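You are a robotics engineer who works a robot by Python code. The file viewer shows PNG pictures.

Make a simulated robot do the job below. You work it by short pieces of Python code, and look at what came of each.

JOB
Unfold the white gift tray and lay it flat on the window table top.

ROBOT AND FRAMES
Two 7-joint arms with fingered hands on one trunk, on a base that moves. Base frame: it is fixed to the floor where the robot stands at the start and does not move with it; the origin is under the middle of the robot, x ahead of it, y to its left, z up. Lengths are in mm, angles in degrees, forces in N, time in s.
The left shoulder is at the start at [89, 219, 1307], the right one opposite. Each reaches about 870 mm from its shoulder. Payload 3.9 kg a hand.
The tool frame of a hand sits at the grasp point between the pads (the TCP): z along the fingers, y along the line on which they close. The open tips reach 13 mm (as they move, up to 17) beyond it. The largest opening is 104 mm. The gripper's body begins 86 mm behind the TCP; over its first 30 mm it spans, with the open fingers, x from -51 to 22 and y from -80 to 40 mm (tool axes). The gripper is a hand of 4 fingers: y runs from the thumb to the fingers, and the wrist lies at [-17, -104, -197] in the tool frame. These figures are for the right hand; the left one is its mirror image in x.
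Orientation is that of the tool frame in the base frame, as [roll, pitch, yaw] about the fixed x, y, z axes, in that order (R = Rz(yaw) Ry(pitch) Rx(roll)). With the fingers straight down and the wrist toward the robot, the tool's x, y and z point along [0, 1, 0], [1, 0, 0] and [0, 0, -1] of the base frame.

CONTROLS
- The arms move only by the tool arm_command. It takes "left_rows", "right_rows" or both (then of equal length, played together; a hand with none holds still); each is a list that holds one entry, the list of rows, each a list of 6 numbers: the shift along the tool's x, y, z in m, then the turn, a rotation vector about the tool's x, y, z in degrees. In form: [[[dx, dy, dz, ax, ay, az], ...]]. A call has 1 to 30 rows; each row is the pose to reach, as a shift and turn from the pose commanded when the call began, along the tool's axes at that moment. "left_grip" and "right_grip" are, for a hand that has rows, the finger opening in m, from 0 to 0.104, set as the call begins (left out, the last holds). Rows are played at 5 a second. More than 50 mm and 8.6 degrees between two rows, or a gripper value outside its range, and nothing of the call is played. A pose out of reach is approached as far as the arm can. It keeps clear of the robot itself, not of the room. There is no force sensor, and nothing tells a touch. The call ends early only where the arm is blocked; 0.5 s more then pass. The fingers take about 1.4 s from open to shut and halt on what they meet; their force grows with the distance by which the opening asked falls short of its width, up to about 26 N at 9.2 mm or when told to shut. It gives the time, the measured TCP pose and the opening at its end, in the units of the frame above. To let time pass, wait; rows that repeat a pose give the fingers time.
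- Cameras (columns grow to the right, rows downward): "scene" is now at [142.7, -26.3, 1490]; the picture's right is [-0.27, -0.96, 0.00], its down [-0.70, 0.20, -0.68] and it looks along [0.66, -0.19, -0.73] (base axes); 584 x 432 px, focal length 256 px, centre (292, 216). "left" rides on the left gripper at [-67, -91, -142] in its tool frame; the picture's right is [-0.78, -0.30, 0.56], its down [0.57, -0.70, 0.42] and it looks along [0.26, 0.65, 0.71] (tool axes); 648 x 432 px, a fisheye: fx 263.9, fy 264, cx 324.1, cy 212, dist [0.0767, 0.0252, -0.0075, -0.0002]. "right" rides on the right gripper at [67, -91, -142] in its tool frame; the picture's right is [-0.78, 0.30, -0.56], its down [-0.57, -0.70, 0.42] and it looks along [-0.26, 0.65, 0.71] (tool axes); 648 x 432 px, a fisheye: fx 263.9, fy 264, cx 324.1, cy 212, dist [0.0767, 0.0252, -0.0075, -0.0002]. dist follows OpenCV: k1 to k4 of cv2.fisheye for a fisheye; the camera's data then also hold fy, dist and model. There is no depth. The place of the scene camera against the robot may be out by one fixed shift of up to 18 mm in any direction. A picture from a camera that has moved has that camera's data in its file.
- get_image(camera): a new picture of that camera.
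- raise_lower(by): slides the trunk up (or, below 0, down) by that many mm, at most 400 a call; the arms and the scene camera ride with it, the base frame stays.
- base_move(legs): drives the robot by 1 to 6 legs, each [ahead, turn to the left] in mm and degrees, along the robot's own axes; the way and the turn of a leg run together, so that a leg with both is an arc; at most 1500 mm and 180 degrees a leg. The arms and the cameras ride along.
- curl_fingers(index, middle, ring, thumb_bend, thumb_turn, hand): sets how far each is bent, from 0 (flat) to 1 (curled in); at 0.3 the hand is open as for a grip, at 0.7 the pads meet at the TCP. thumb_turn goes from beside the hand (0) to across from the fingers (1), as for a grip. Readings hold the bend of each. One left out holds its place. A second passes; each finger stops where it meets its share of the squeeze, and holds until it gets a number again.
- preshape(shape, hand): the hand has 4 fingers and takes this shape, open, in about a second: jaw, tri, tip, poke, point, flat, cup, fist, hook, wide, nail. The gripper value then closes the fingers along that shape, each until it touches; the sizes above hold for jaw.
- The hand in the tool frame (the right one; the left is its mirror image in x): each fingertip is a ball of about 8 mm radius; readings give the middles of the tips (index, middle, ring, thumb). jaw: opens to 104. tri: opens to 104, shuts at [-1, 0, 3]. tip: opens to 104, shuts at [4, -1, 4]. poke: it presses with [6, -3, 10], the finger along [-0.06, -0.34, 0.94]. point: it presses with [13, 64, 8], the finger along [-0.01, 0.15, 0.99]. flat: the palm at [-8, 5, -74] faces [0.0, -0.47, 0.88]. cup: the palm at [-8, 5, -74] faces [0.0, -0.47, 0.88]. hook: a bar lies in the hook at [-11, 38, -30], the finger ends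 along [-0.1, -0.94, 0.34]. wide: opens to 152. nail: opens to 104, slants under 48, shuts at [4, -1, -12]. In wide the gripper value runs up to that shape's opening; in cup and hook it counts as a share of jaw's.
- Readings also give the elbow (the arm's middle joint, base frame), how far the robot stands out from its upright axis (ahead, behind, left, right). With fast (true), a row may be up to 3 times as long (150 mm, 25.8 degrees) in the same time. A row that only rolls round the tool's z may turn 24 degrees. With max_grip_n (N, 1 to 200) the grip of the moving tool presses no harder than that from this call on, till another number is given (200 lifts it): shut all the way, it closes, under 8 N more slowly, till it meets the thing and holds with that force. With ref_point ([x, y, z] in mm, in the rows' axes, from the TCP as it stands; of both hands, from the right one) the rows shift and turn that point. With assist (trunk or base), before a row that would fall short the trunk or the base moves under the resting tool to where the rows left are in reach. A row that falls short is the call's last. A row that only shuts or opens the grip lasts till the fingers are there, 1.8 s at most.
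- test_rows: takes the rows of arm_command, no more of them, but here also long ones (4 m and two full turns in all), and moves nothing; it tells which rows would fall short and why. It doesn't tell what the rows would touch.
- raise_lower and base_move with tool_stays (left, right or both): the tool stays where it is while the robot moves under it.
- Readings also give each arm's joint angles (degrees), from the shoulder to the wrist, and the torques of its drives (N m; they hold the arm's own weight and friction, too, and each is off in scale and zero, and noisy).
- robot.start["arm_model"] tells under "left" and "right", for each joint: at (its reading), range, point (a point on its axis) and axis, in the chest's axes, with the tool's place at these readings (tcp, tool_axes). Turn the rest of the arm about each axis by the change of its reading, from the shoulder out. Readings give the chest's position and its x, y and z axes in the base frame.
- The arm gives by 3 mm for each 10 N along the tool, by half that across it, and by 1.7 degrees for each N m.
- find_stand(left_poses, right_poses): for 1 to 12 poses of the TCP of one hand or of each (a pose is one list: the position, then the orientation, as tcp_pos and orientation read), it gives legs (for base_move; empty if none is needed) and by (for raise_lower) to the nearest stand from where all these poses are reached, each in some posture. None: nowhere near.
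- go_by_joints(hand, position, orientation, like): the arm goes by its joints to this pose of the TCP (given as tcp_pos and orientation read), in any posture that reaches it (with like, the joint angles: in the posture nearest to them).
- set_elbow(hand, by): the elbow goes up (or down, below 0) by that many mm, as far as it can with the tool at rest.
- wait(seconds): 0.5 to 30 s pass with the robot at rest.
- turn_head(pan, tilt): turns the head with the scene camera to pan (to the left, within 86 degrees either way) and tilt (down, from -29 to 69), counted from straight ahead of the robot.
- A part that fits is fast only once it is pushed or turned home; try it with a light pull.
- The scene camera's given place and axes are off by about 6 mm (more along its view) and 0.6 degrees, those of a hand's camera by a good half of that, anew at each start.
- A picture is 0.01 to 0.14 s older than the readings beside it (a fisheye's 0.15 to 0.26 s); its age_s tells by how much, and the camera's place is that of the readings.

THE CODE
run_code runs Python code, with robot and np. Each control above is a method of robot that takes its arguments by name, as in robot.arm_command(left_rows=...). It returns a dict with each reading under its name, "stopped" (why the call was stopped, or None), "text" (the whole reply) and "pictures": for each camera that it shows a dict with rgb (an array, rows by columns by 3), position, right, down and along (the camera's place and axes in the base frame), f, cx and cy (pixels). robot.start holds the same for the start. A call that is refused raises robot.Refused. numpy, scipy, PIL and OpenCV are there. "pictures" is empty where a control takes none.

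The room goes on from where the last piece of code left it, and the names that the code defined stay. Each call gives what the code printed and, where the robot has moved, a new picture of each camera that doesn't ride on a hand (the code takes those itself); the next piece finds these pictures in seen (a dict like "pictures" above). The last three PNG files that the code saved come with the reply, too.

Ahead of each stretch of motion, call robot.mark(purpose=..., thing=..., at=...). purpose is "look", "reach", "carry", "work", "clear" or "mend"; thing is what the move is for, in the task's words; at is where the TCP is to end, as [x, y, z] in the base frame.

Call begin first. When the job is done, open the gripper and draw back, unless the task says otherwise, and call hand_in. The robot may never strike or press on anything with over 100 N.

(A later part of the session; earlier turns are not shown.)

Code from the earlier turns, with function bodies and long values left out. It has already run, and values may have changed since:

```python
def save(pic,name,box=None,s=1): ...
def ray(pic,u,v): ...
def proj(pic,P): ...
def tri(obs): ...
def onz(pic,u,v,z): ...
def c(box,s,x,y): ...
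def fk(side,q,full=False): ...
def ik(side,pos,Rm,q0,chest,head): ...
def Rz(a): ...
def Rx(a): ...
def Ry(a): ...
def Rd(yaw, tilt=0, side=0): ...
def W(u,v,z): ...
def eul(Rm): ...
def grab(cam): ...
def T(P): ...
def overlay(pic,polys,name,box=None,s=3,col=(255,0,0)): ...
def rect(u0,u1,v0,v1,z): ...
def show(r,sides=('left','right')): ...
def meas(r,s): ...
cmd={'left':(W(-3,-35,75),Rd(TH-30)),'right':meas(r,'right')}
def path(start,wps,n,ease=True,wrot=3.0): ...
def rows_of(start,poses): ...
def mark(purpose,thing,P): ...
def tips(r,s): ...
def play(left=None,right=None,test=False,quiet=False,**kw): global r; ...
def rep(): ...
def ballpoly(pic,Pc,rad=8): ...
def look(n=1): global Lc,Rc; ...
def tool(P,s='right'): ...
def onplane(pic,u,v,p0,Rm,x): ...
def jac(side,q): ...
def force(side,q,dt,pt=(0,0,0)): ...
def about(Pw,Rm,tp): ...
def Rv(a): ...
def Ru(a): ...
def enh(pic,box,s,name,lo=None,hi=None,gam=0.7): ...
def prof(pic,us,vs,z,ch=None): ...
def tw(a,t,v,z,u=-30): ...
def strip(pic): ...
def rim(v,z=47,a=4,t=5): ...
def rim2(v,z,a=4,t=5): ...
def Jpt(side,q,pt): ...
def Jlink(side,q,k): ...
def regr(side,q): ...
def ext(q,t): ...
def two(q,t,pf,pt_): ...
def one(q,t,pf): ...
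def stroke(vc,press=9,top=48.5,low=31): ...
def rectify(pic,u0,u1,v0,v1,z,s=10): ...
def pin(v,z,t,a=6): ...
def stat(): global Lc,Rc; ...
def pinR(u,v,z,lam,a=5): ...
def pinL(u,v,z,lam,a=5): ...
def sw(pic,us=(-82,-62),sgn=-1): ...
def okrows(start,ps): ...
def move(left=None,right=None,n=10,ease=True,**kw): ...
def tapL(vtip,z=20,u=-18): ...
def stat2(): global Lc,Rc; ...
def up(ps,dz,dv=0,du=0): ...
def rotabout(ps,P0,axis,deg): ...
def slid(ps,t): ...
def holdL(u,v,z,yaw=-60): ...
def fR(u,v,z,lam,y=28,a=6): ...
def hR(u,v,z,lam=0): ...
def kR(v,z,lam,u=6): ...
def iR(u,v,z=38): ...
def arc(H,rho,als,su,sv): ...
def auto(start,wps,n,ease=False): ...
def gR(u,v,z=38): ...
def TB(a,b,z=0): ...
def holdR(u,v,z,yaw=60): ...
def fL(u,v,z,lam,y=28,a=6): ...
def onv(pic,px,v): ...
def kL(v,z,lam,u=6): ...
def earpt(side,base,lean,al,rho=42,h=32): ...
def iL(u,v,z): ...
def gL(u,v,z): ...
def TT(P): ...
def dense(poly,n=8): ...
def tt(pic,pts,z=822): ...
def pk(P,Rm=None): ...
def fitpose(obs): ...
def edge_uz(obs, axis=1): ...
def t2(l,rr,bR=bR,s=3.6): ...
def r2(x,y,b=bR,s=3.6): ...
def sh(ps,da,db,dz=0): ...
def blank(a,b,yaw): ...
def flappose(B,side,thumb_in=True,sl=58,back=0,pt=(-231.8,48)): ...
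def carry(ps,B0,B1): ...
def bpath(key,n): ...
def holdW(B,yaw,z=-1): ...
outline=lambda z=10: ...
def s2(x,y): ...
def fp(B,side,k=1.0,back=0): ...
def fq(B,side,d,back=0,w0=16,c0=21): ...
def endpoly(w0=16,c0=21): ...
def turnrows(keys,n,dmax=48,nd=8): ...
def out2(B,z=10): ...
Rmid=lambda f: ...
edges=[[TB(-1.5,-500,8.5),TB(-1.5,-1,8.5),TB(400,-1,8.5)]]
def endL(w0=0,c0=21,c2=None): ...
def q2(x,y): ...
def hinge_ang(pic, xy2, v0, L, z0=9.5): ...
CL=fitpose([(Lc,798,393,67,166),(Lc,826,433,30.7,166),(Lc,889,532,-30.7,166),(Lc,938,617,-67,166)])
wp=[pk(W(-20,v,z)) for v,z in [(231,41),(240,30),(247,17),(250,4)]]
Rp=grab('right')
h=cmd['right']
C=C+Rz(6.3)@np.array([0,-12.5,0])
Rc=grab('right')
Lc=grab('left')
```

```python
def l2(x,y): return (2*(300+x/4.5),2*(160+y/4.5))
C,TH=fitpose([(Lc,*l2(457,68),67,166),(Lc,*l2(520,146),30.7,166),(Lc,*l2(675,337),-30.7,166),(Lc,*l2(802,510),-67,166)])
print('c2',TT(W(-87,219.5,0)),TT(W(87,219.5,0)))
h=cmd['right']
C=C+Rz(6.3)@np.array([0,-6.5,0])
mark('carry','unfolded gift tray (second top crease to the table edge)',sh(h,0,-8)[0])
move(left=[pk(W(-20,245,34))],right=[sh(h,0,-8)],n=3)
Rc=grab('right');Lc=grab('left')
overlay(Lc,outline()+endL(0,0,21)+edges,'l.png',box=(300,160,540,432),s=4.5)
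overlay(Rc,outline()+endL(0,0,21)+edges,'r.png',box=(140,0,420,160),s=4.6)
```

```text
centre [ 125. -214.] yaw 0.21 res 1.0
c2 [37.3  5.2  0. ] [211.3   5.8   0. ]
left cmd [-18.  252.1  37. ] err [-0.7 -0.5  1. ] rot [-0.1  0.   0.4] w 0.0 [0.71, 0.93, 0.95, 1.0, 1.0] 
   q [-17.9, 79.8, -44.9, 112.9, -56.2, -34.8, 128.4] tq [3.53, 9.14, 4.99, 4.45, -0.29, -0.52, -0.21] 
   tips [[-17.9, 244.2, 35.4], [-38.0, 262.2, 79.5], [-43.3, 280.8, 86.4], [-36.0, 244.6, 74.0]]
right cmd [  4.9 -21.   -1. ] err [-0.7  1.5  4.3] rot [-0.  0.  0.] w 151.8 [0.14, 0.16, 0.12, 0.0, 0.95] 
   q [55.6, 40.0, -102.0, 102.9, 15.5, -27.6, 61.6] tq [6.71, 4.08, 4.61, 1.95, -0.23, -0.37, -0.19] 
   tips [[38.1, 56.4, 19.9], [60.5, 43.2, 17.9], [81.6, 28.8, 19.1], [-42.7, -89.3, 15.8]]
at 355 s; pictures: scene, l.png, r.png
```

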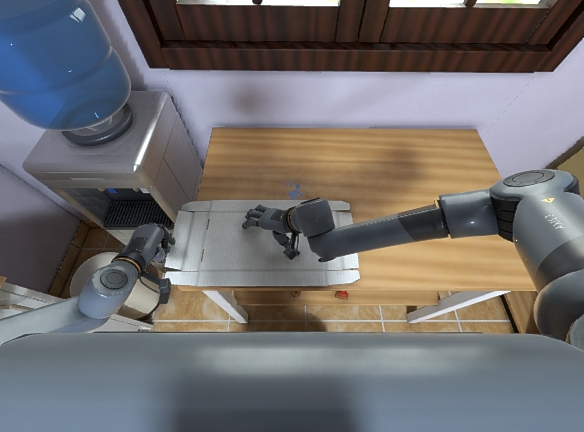

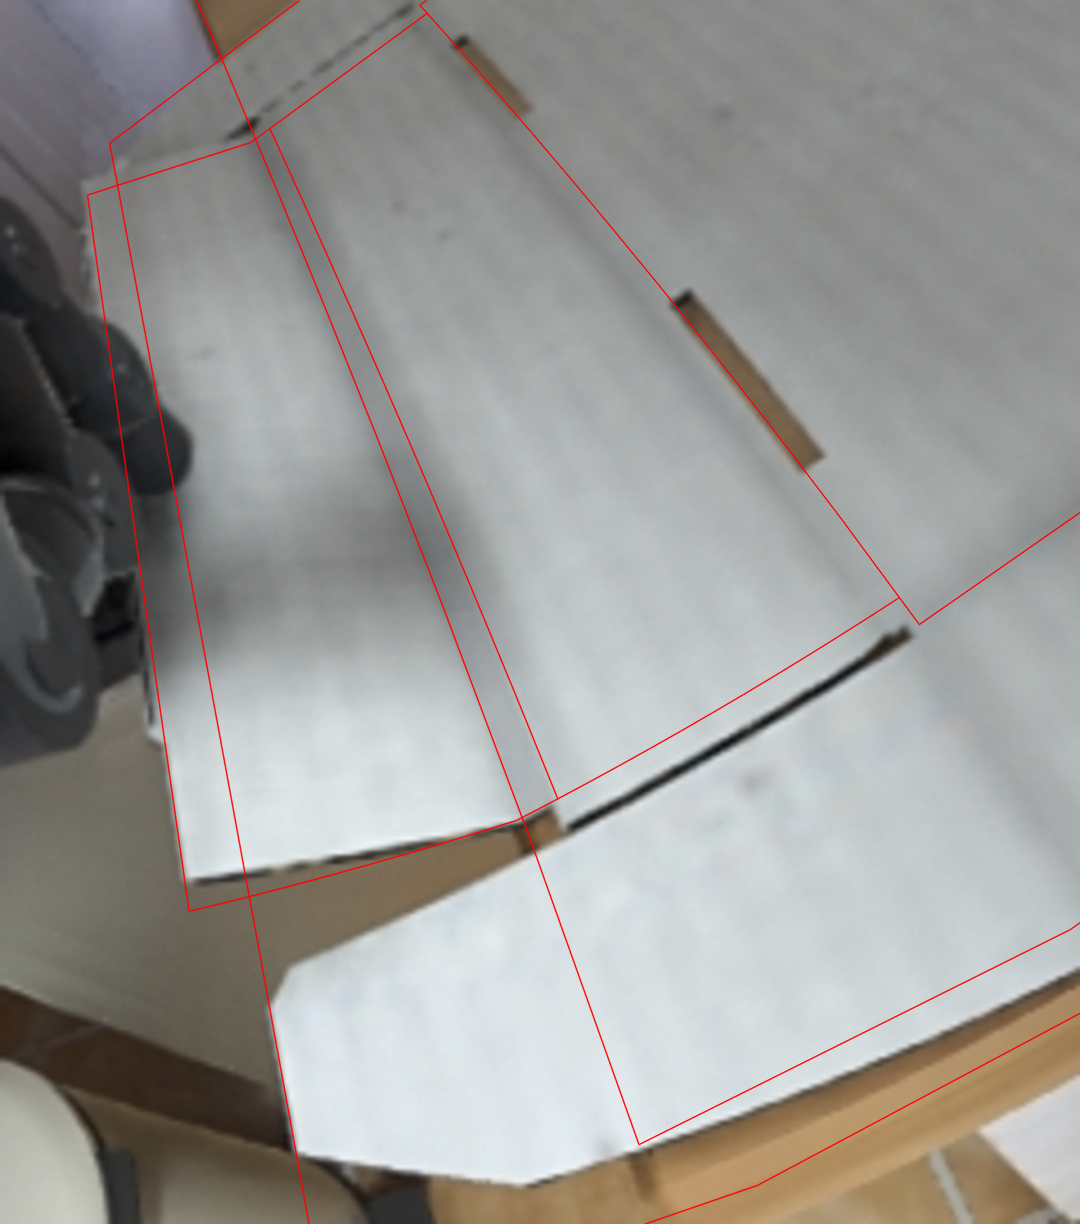

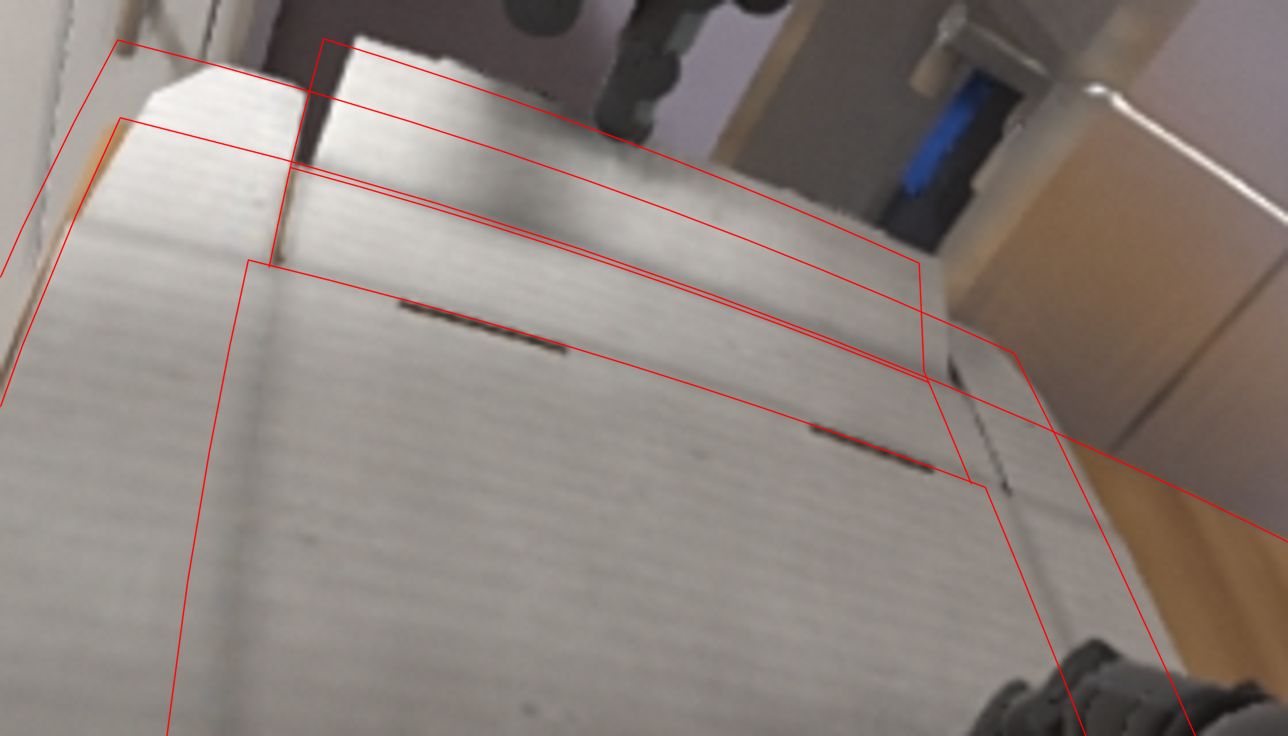

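```python
wp=[pk(W(-20,v,z)) for v,z in [(249,20),(250.5,1)]]
mark('work','end flap of the gift tray (bend it flat)',wp[-1][0])
play(left=path(cmd['left'],wp,6))
Lp=grab('left');Rp=grab('right')
play(left=path(cmd['left'],[pk(W(-20,246,42))],4),quiet=True)
Rc=grab('right');Lc=grab('left')
overlay(Rp,outline(),'p.png',box=(140,0,420,160),s=4.6)
overlay(Lc,outline()+endL(0,0,0)+edges,'l.png',box=(300,160,540,432),s=4.5)
overlay(Rc,outline()+endL(0,0,0),'r.png',box=(140,0,420,160),s=4.6)
```

```text
left cmd [-18.  257.6   4. ] err [-2.3  0.8  0.8] rot [-0.1  0.   0.4] w 0.0 [0.71, 0.93, 0.95, 1.0, 1.0] 
   q [-17.1, 74.2, -45.5, 105.7, -62.6, -32.2, 132.0] tq [2.29, 8.53, 4.34, 3.97, -0.11, -0.31, -0.23] 
   tips [[-19.5, 251.0, 2.2], [-39.5, 269.0, 46.3], [-44.9, 287.6, 53.2], [-37.6, 251.4, 40.8]]
right cmd [  4.9 -21.   -1. ] err [-1.   1.4  4.3] rot [-0.1 -0.1 -0.2] w 151.6 [0.14, 0.15, 0.12, 0.0, 0.96] 
   q [55.4, 40.0, -101.9, 102.9, 15.3, -27.7, 61.7] tq [7.41, 3.55, 3.89, 1.64, -0.14, -0.47, -0.32] 
   tips [[38.0, 56.2, 19.9], [59.6, 44.1, 16.8], [81.5, 28.5, 19.2], [-42.3, -90.6, 16.9]]
at 358 s; pictures: scene, p.png, l.png, r.png
```

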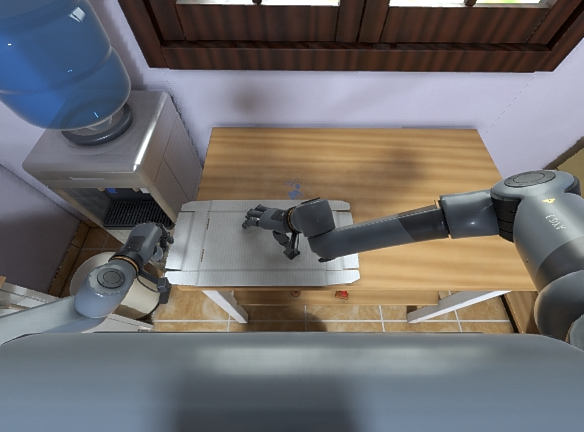

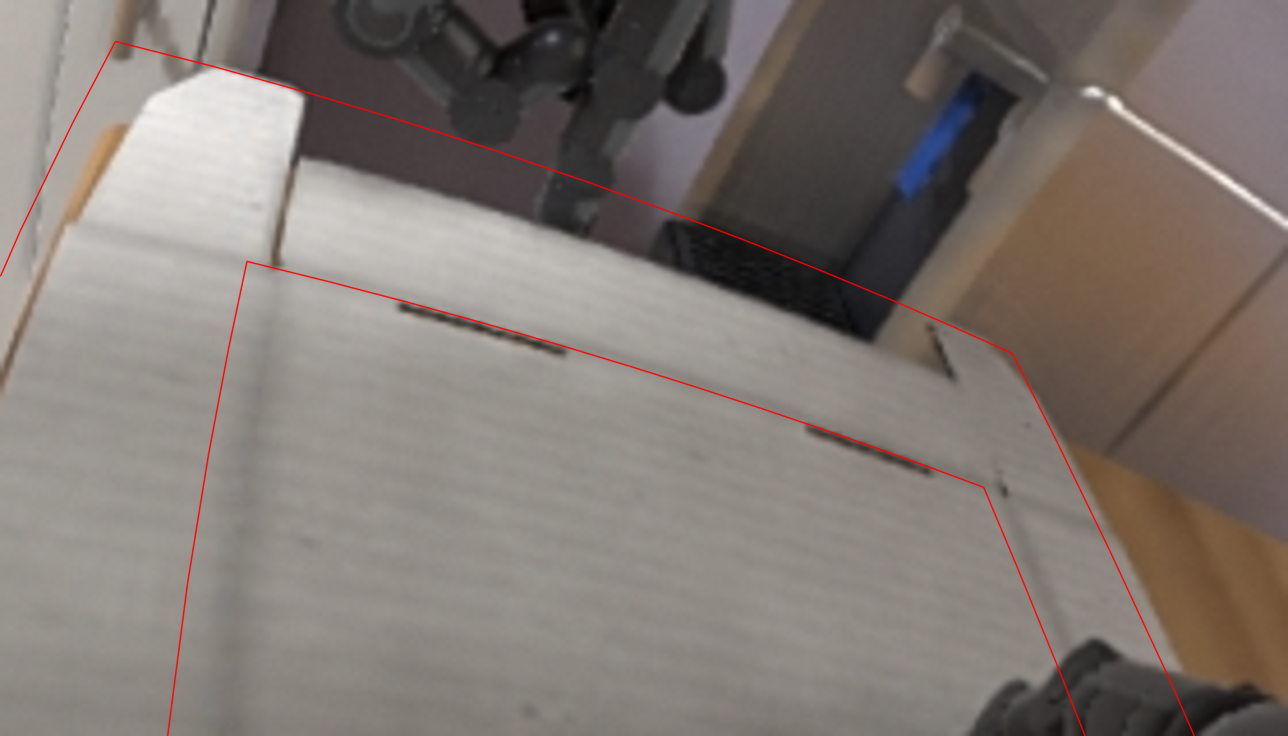

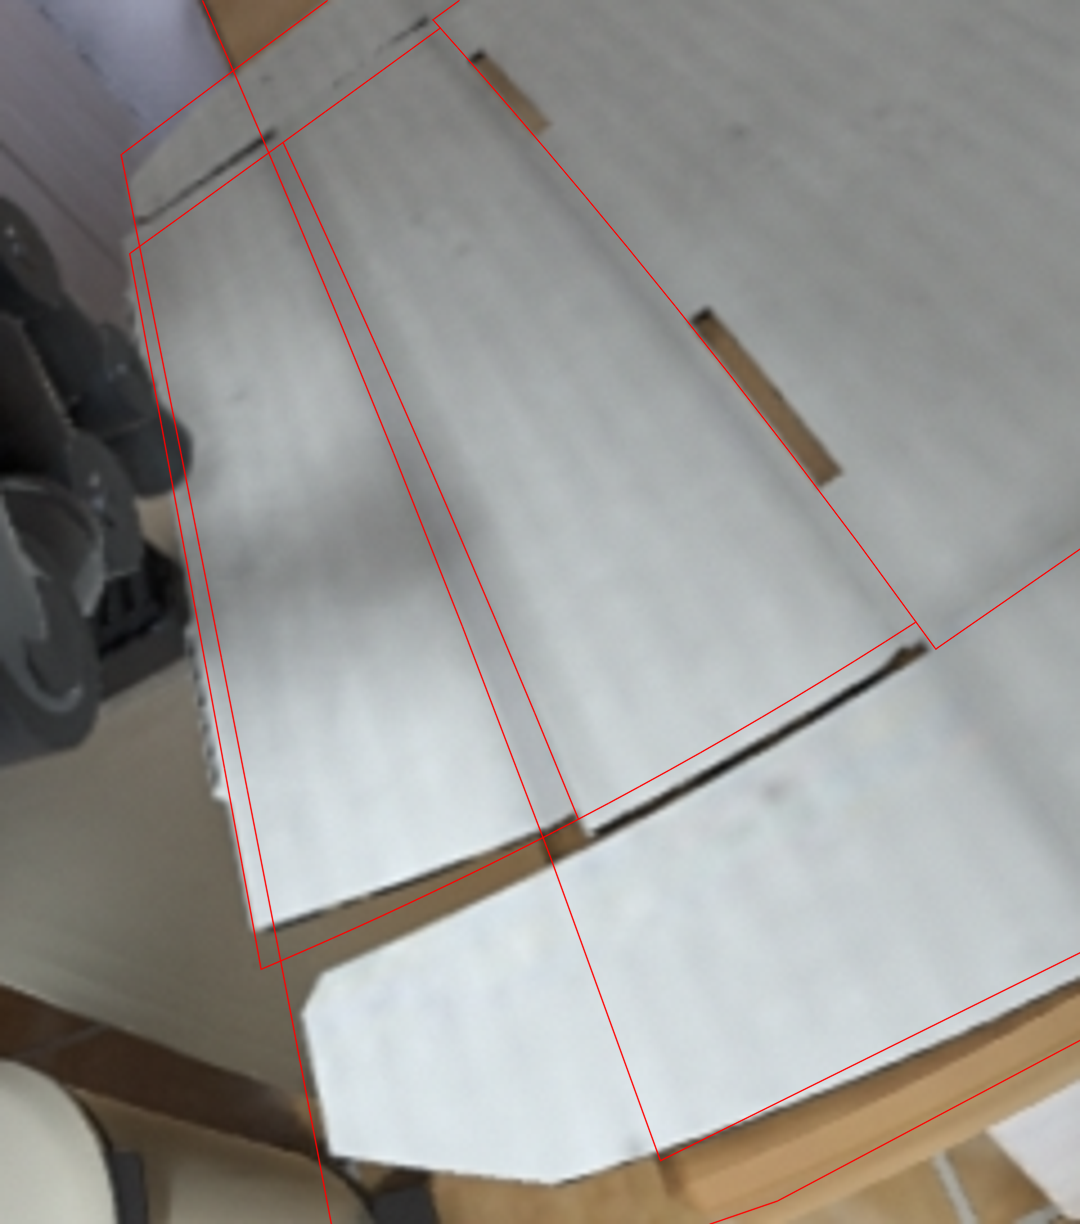

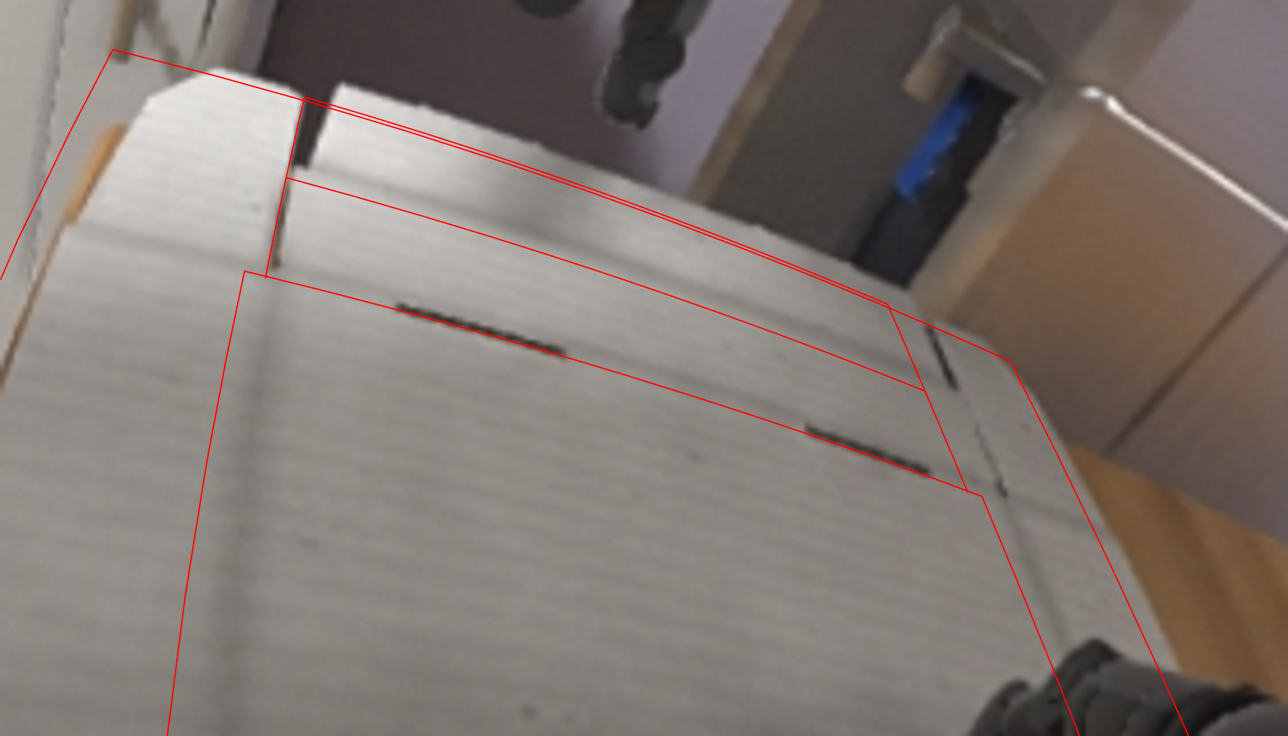

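```python
Ck,THk=C.copy(),TH
C,TH=fitpose([(Rc,*q2(397,306),-67,166),(Rc,*q2(565,353),-30.7,166),(Rc,*q2(806,429),30.7,166),(Rc,*q2(928,472),67,166)])
print('flap near corner',hinge_ang(Rc,q2(341,83),219.5,39))
print('flap far corner',hinge_ang(Rc,q2(905,287),219.5,39))
print('ear',hinge_ang(Rc,q2(218,68),170.3,86.7))
print('c1',hinge_ang(Rc,q2(294,166),170.3,43.5))
C,TH=Ck,THk
ims=[np.asarray(grab('left')['rgb']).astype(float) for i in range(6)];Lm=dict(Lc);Lm['rgb']=np.mean(ims,0)
ims=[np.asarray(grab('right')['rgb']).astype(float) for i in range(6)];Rm_=dict(Rc);Rm_['rgb']=np.mean(ims,0)
save(Lm,'l.png',box=(350,320,470,380),s=10)
save(Rm_,'r.png',box=(185,5,265,65),s=14)
```

```text
centre [ 133.7 -213.8] yaw 0.49 res 0.7
flap near corner [([-89.7, 195.1, 39.9], np.float64(128.7)), ([-86.5, 258.2, 13.9], np.float64(6.5))]
flap far corner [([48.6, 195.6, 40.3], np.float64(127.7)), ([84.3, 258.1, 14.8], np.float64(7.8))]
ear [([-110.3, 110.3, 72.1], np.float64(133.8)), ([-116.4, 257.0, 9.4], np.float64(-0.1))]
c1 [([-95.7, 144.1, 44.2], np.float64(127.1)), ([-93.4, 213.8, 10.1], np.float64(0.7))]
at 358 s; pictures: l.png, r.png
```

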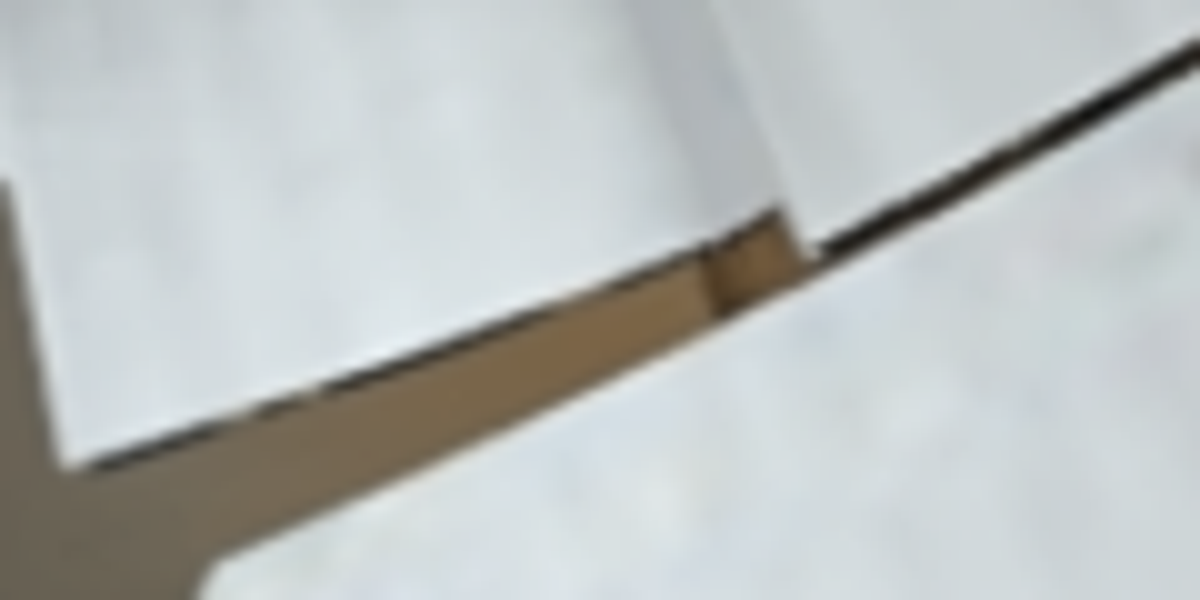

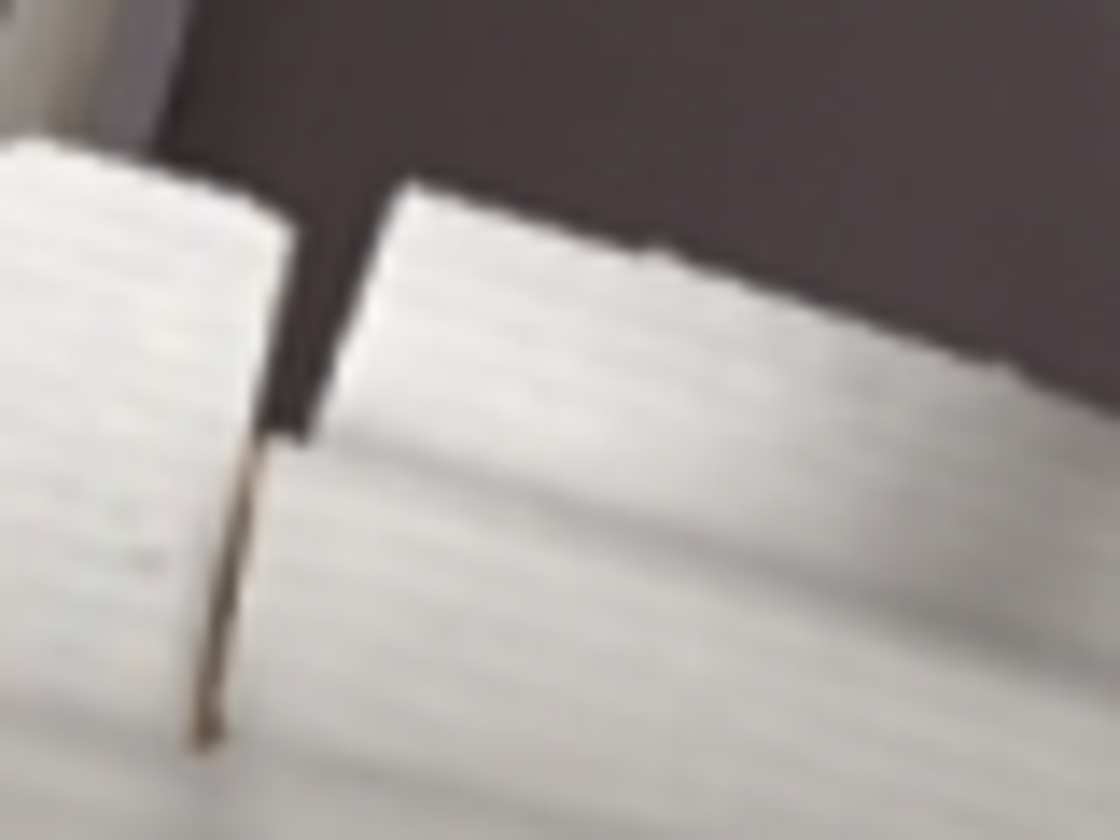

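```python
h=cmd['right']
hf=sh(h,115,-210)
mark('carry','unfolded gift tray (onto the window table top)',hf[0])
ra=path(h,[sh(h,22,-65),hf],12);la=path(cmd['left'],[up(cmd['left'],30,0,-15),pk(TB(-10,-30,120))],12)
play(left=la,right=ra)
C=C+Rz(6.3)@np.array([115,-210,0])
Rc=grab('right');Lc=grab('left')
save(Lc,'l.png',s=2);overlay(Rc,outline(),'r.png',s=2)
```

```text
left cmd [-132.3  198.1  123. ] err [-0.8  0.2  1.3] rot [-0.1  0.   0.4] w 0.0 [0.71, 0.93, 0.95, 1.0, 1.0] 
   q [-39.1, 100.6, -41.7, 140.0, -61.3, -56.3, 133.2] tq [1.44, 6.38, 2.14, 4.88, -0.66, -0.55, -0.18] 
   tips [[-132.4, 190.9, 121.7], [-152.5, 208.9, 165.8], [-157.8, 227.5, 172.7], [-150.5, 191.3, 160.3]]
right cmd [ 119.1 -231.4   -1. ] err [-1.5  4.4  4.7] rot [-0.  -0.4  0. ] w 151.9 [0.14, 0.16, 0.12, 0.0, 0.96] 
   q [71.0, 55.6, -121.6, 89.0, 30.0, 7.9, 53.1] tq [8.79, 5.61, 3.12, -3.29, 0.01, -0.65, -0.21] 
   tips [[151.4, -151.1, 20.5], [173.1, -163.2, 17.6], [195.0, -178.7, 20.0], [72.5, -298.4, 16.9]]
at 362 s; pictures: scene, l.png, r.png
```

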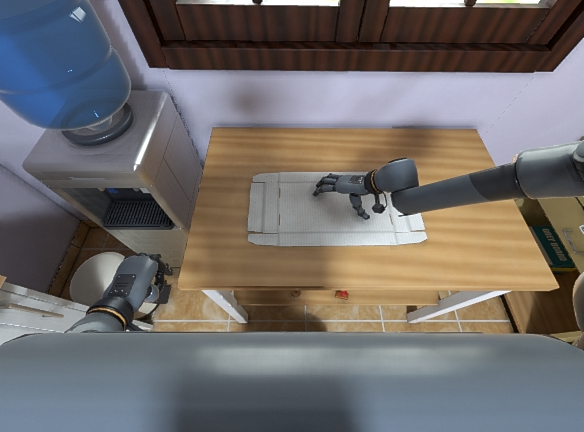

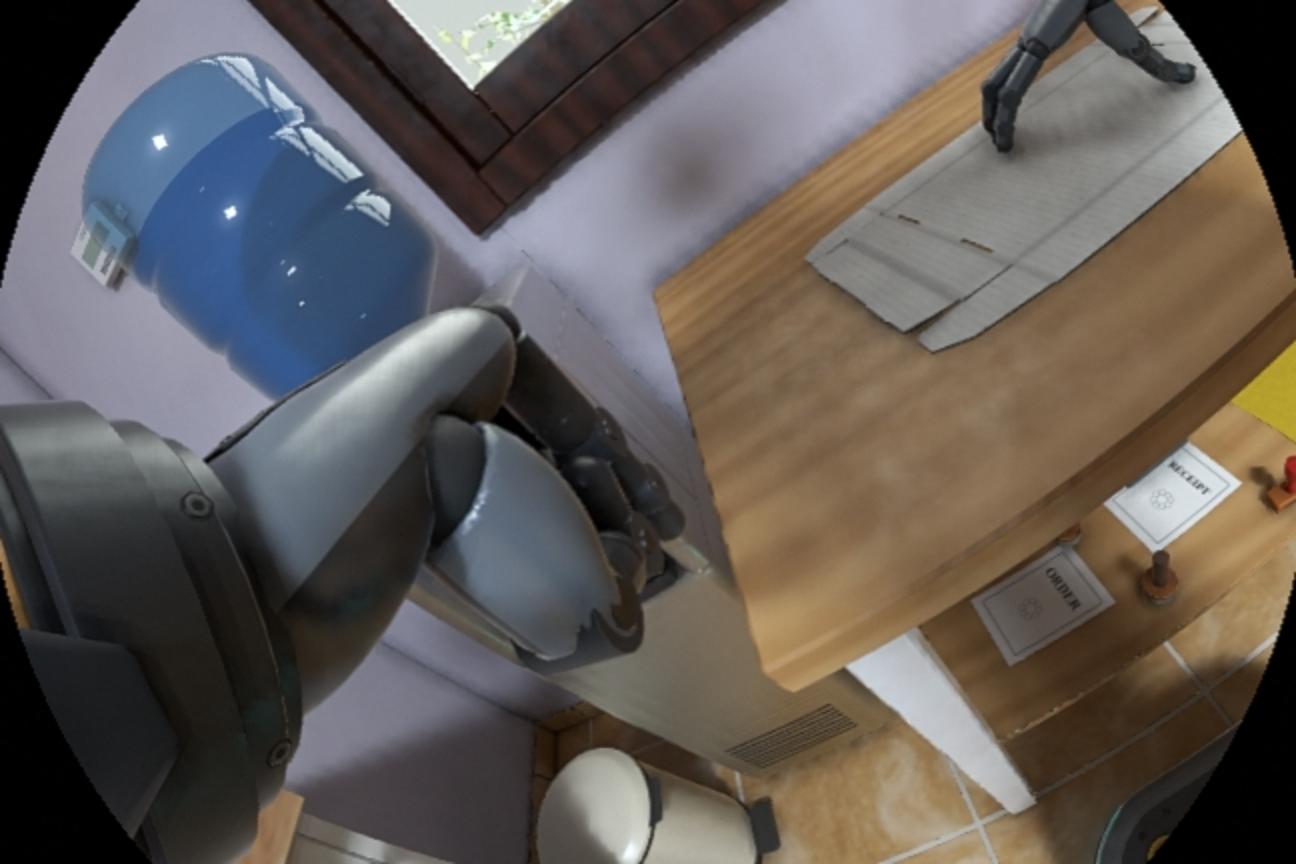

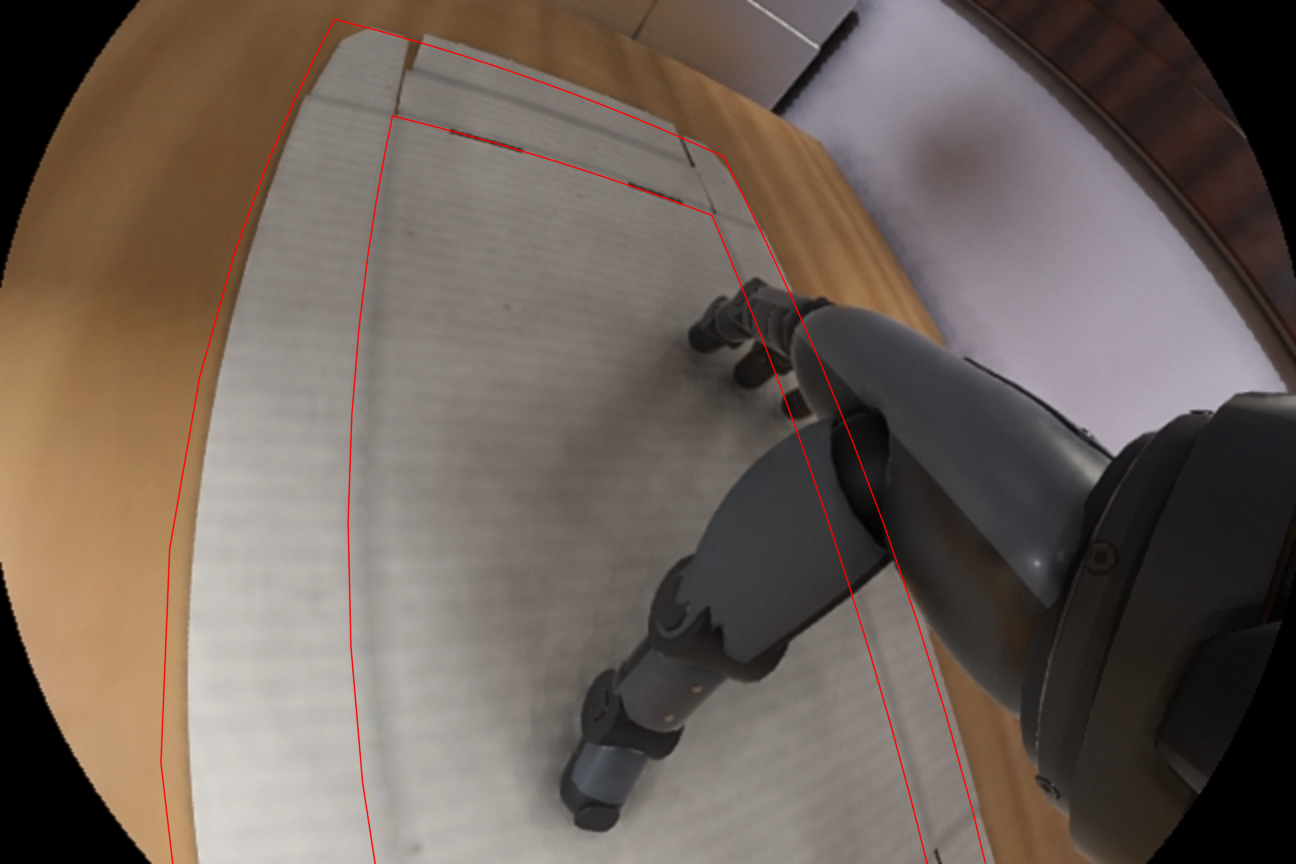

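```python
h=cmd['right']
pe=(TB(40,-620,170),Rd(48,15))
mark('clear','unfolded gift tray',pe[0])
move(right=[sh(h,0,0,30),(TB(190,-490,95),Rd(60,5)),pe],n=13)
r=robot.preshape(shape='jaw',hand='left')
print(r['left_width'],r['left_shape'],r['right_width'],r['stopped'])
Rc=grab('right');Lc=grab('left');S=grab('scene')
save(Lc,'l.png',s=2);save(Rc,'r.png',s=2);save(S,'s.png',box=(200,120,480,300),s=4.5)
```

```text
left cmd [-246.6  408.5  123. ] err [0.5 1.2 0.6] rot [-0.1  0.1  0.5] w 0.0 [0.71, 0.93, 0.95, 1.0, 1.0] 
   q [-39.4, 101.5, -41.5, 140.4, -61.2, -56.7, 133.7] tq [0.7, 6.52, 2.4, 5.27, -0.72, -0.65, -0.15] 
   tips [[-245.3, 402.3, 121.0], [-265.3, 420.3, 165.1], [-270.7, 438.9, 172.0], [-263.4, 402.7, 159.7]]
right cmd [-200.7 -188.8  170. ] err [-1.2 -1.6  0.7] rot [-0.2 -0.1 -0.2] w 151.7 [0.14, 0.16, 0.12, 0.0, 0.96] 
   q [-67.0, 74.8, 21.5, 123.2, -39.5, 26.0, 87.8] tq [0.24, 3.8, 8.55, 4.18, 0.84, 0.11, -0.11] 
   tips [[-154.7, -129.2, 205.7], [-136.7, -146.5, 204.9], [-120.6, -167.7, 208.8], [-265.3, -247.2, 163.4]]
94.6 jaw 151.7 None
at 367 s; pictures: scene, l.png, r.png, s.png
```

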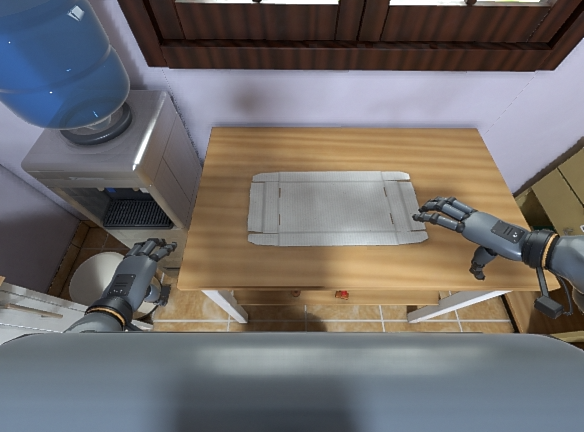

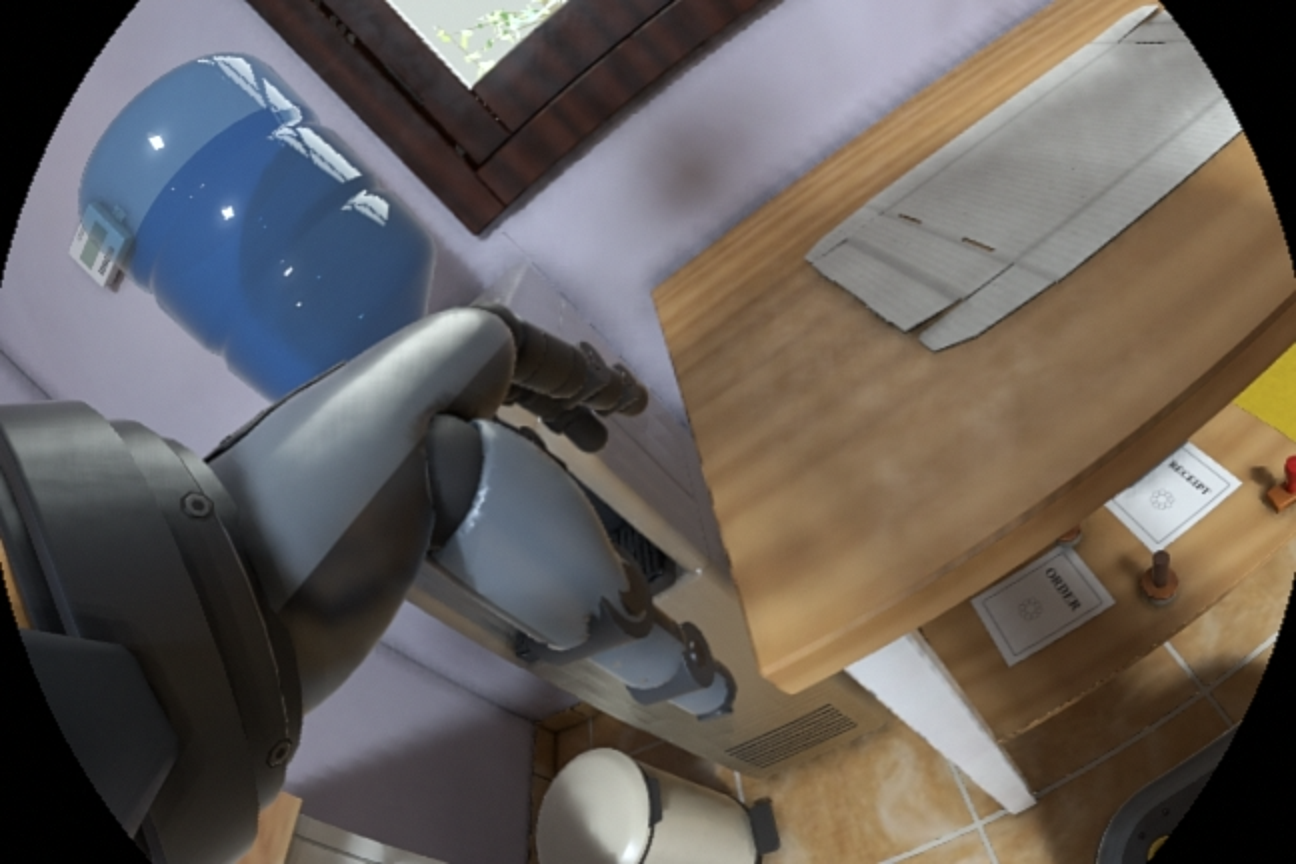

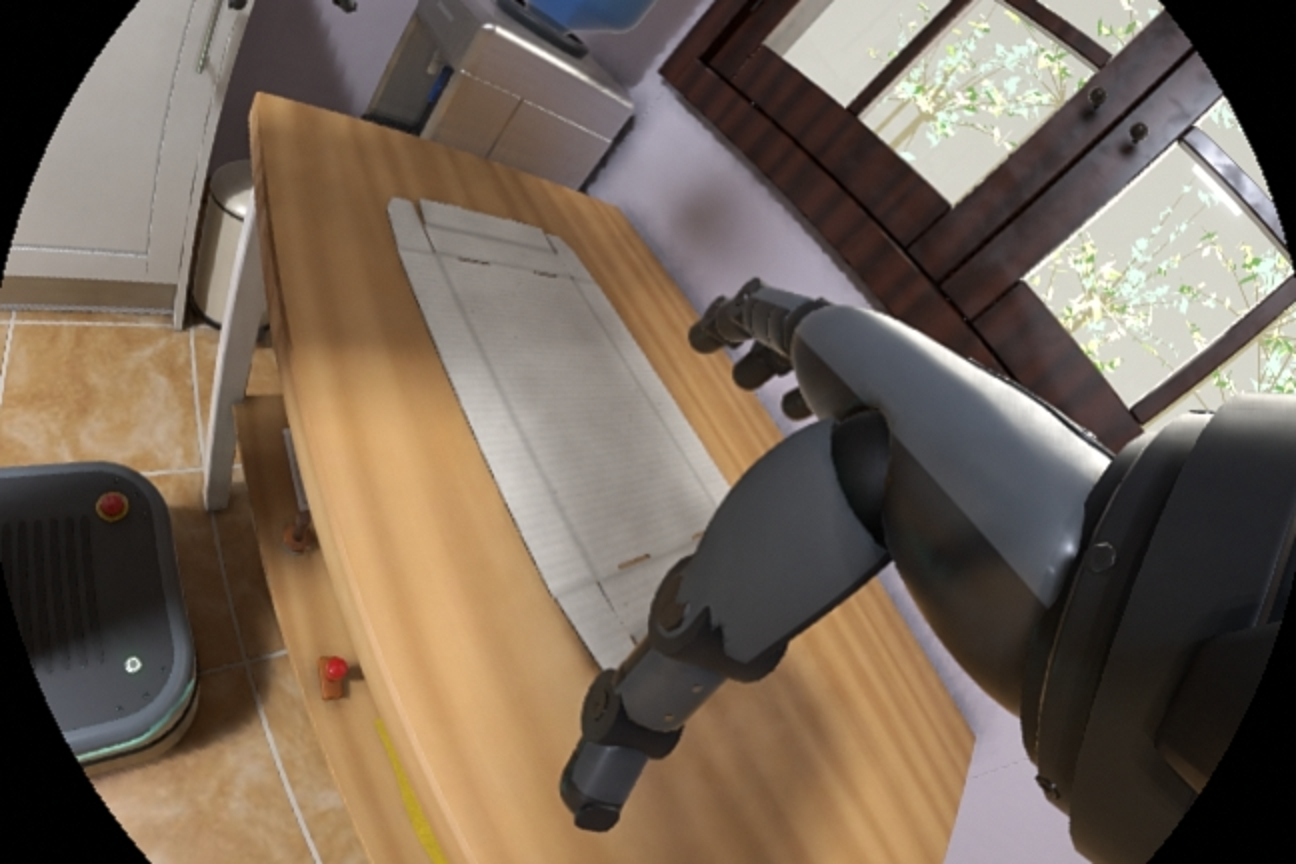

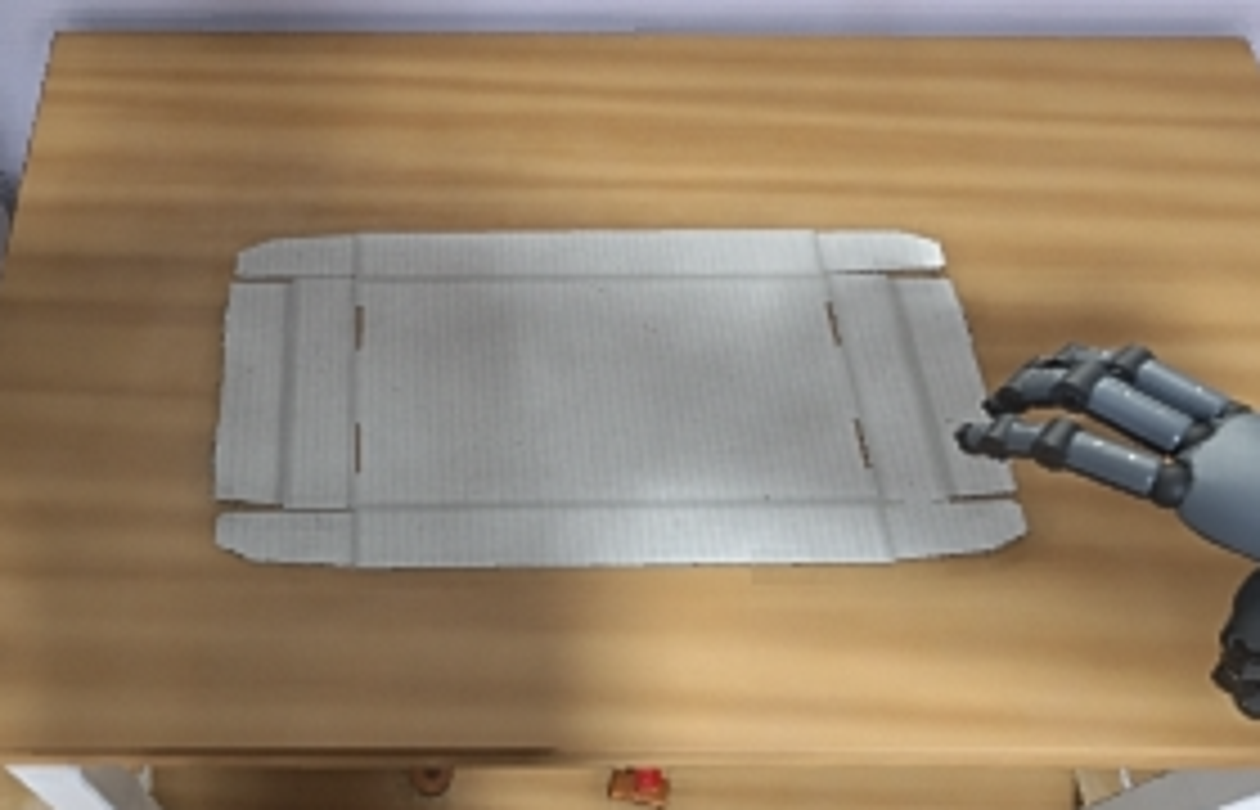

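```python
def avg(cam,n=5):
    ps=[grab(cam) for i in range(n)];p=dict(ps[-1]);p['rgb']=np.mean([np.asarray(q['rgb']).astype(float) for q in ps],0);return p
Sm,Lm,Rm_=avg('scene'),avg('left'),avg('right')
def s2(x,y): return (2*(200+x/4.5),2*(120+y/4.5))
Cs=fitpose([(Sm,*s2(360,307),67,166),(Sm,*s2(360,349),30.7,166),(Sm,*s2(359,423),-30.7,166),(Sm,*s2(358,471),-67,166),(Sm,*s2(828,302),67,-166),(Sm,*s2(839,345),30.7,-166),(Sm,*s2(857,420),-30.7,-166),(Sm,*s2(869,467),-67,-166)])
C,TH=Cs
for nm,p in [('farL ear',(237,272)),('nearL ear',(217,518)),('farR ear',(944,266)),('nearR ear',(1020,505)),('flapL far',(232,282)),('flapL near',(217,498)),('flapR far',(948,279)),('flapR near',(1016,494)),('far wall',(590,232)),('near wall',(620,565))]:
    print(nm,T(onz(Sm,*c((0,0),2,*s2(*p)),821.5))[:2].round(1))
save(Sm,'s.png',box=(370,160,440,255),s=12)
save(Lm,'l.png',box=(390,0,630,185),s=5)
save(Rm_,'r.png',box=(180,85,380,345),s=4.5)
```

```text
centre [ 245.9 -417.5] yaw 0.56 res 3.9
farL ear [ 96.  250.6]
nearL ear [-96.8 250. ]
farR ear [  96.1 -250.3]
nearR ear [ -93.  -252.5]
flapL far [ 87.2 253.5]
flapL near [-82.8 251. ]
flapR far [  84.6 -250.4]
flapR near [ -85.3 -252.1]
far wall [129.7  -2. ]
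near wall [-131.1    2.2]
at 372 s; pictures: s.png, l.png, r.png
```

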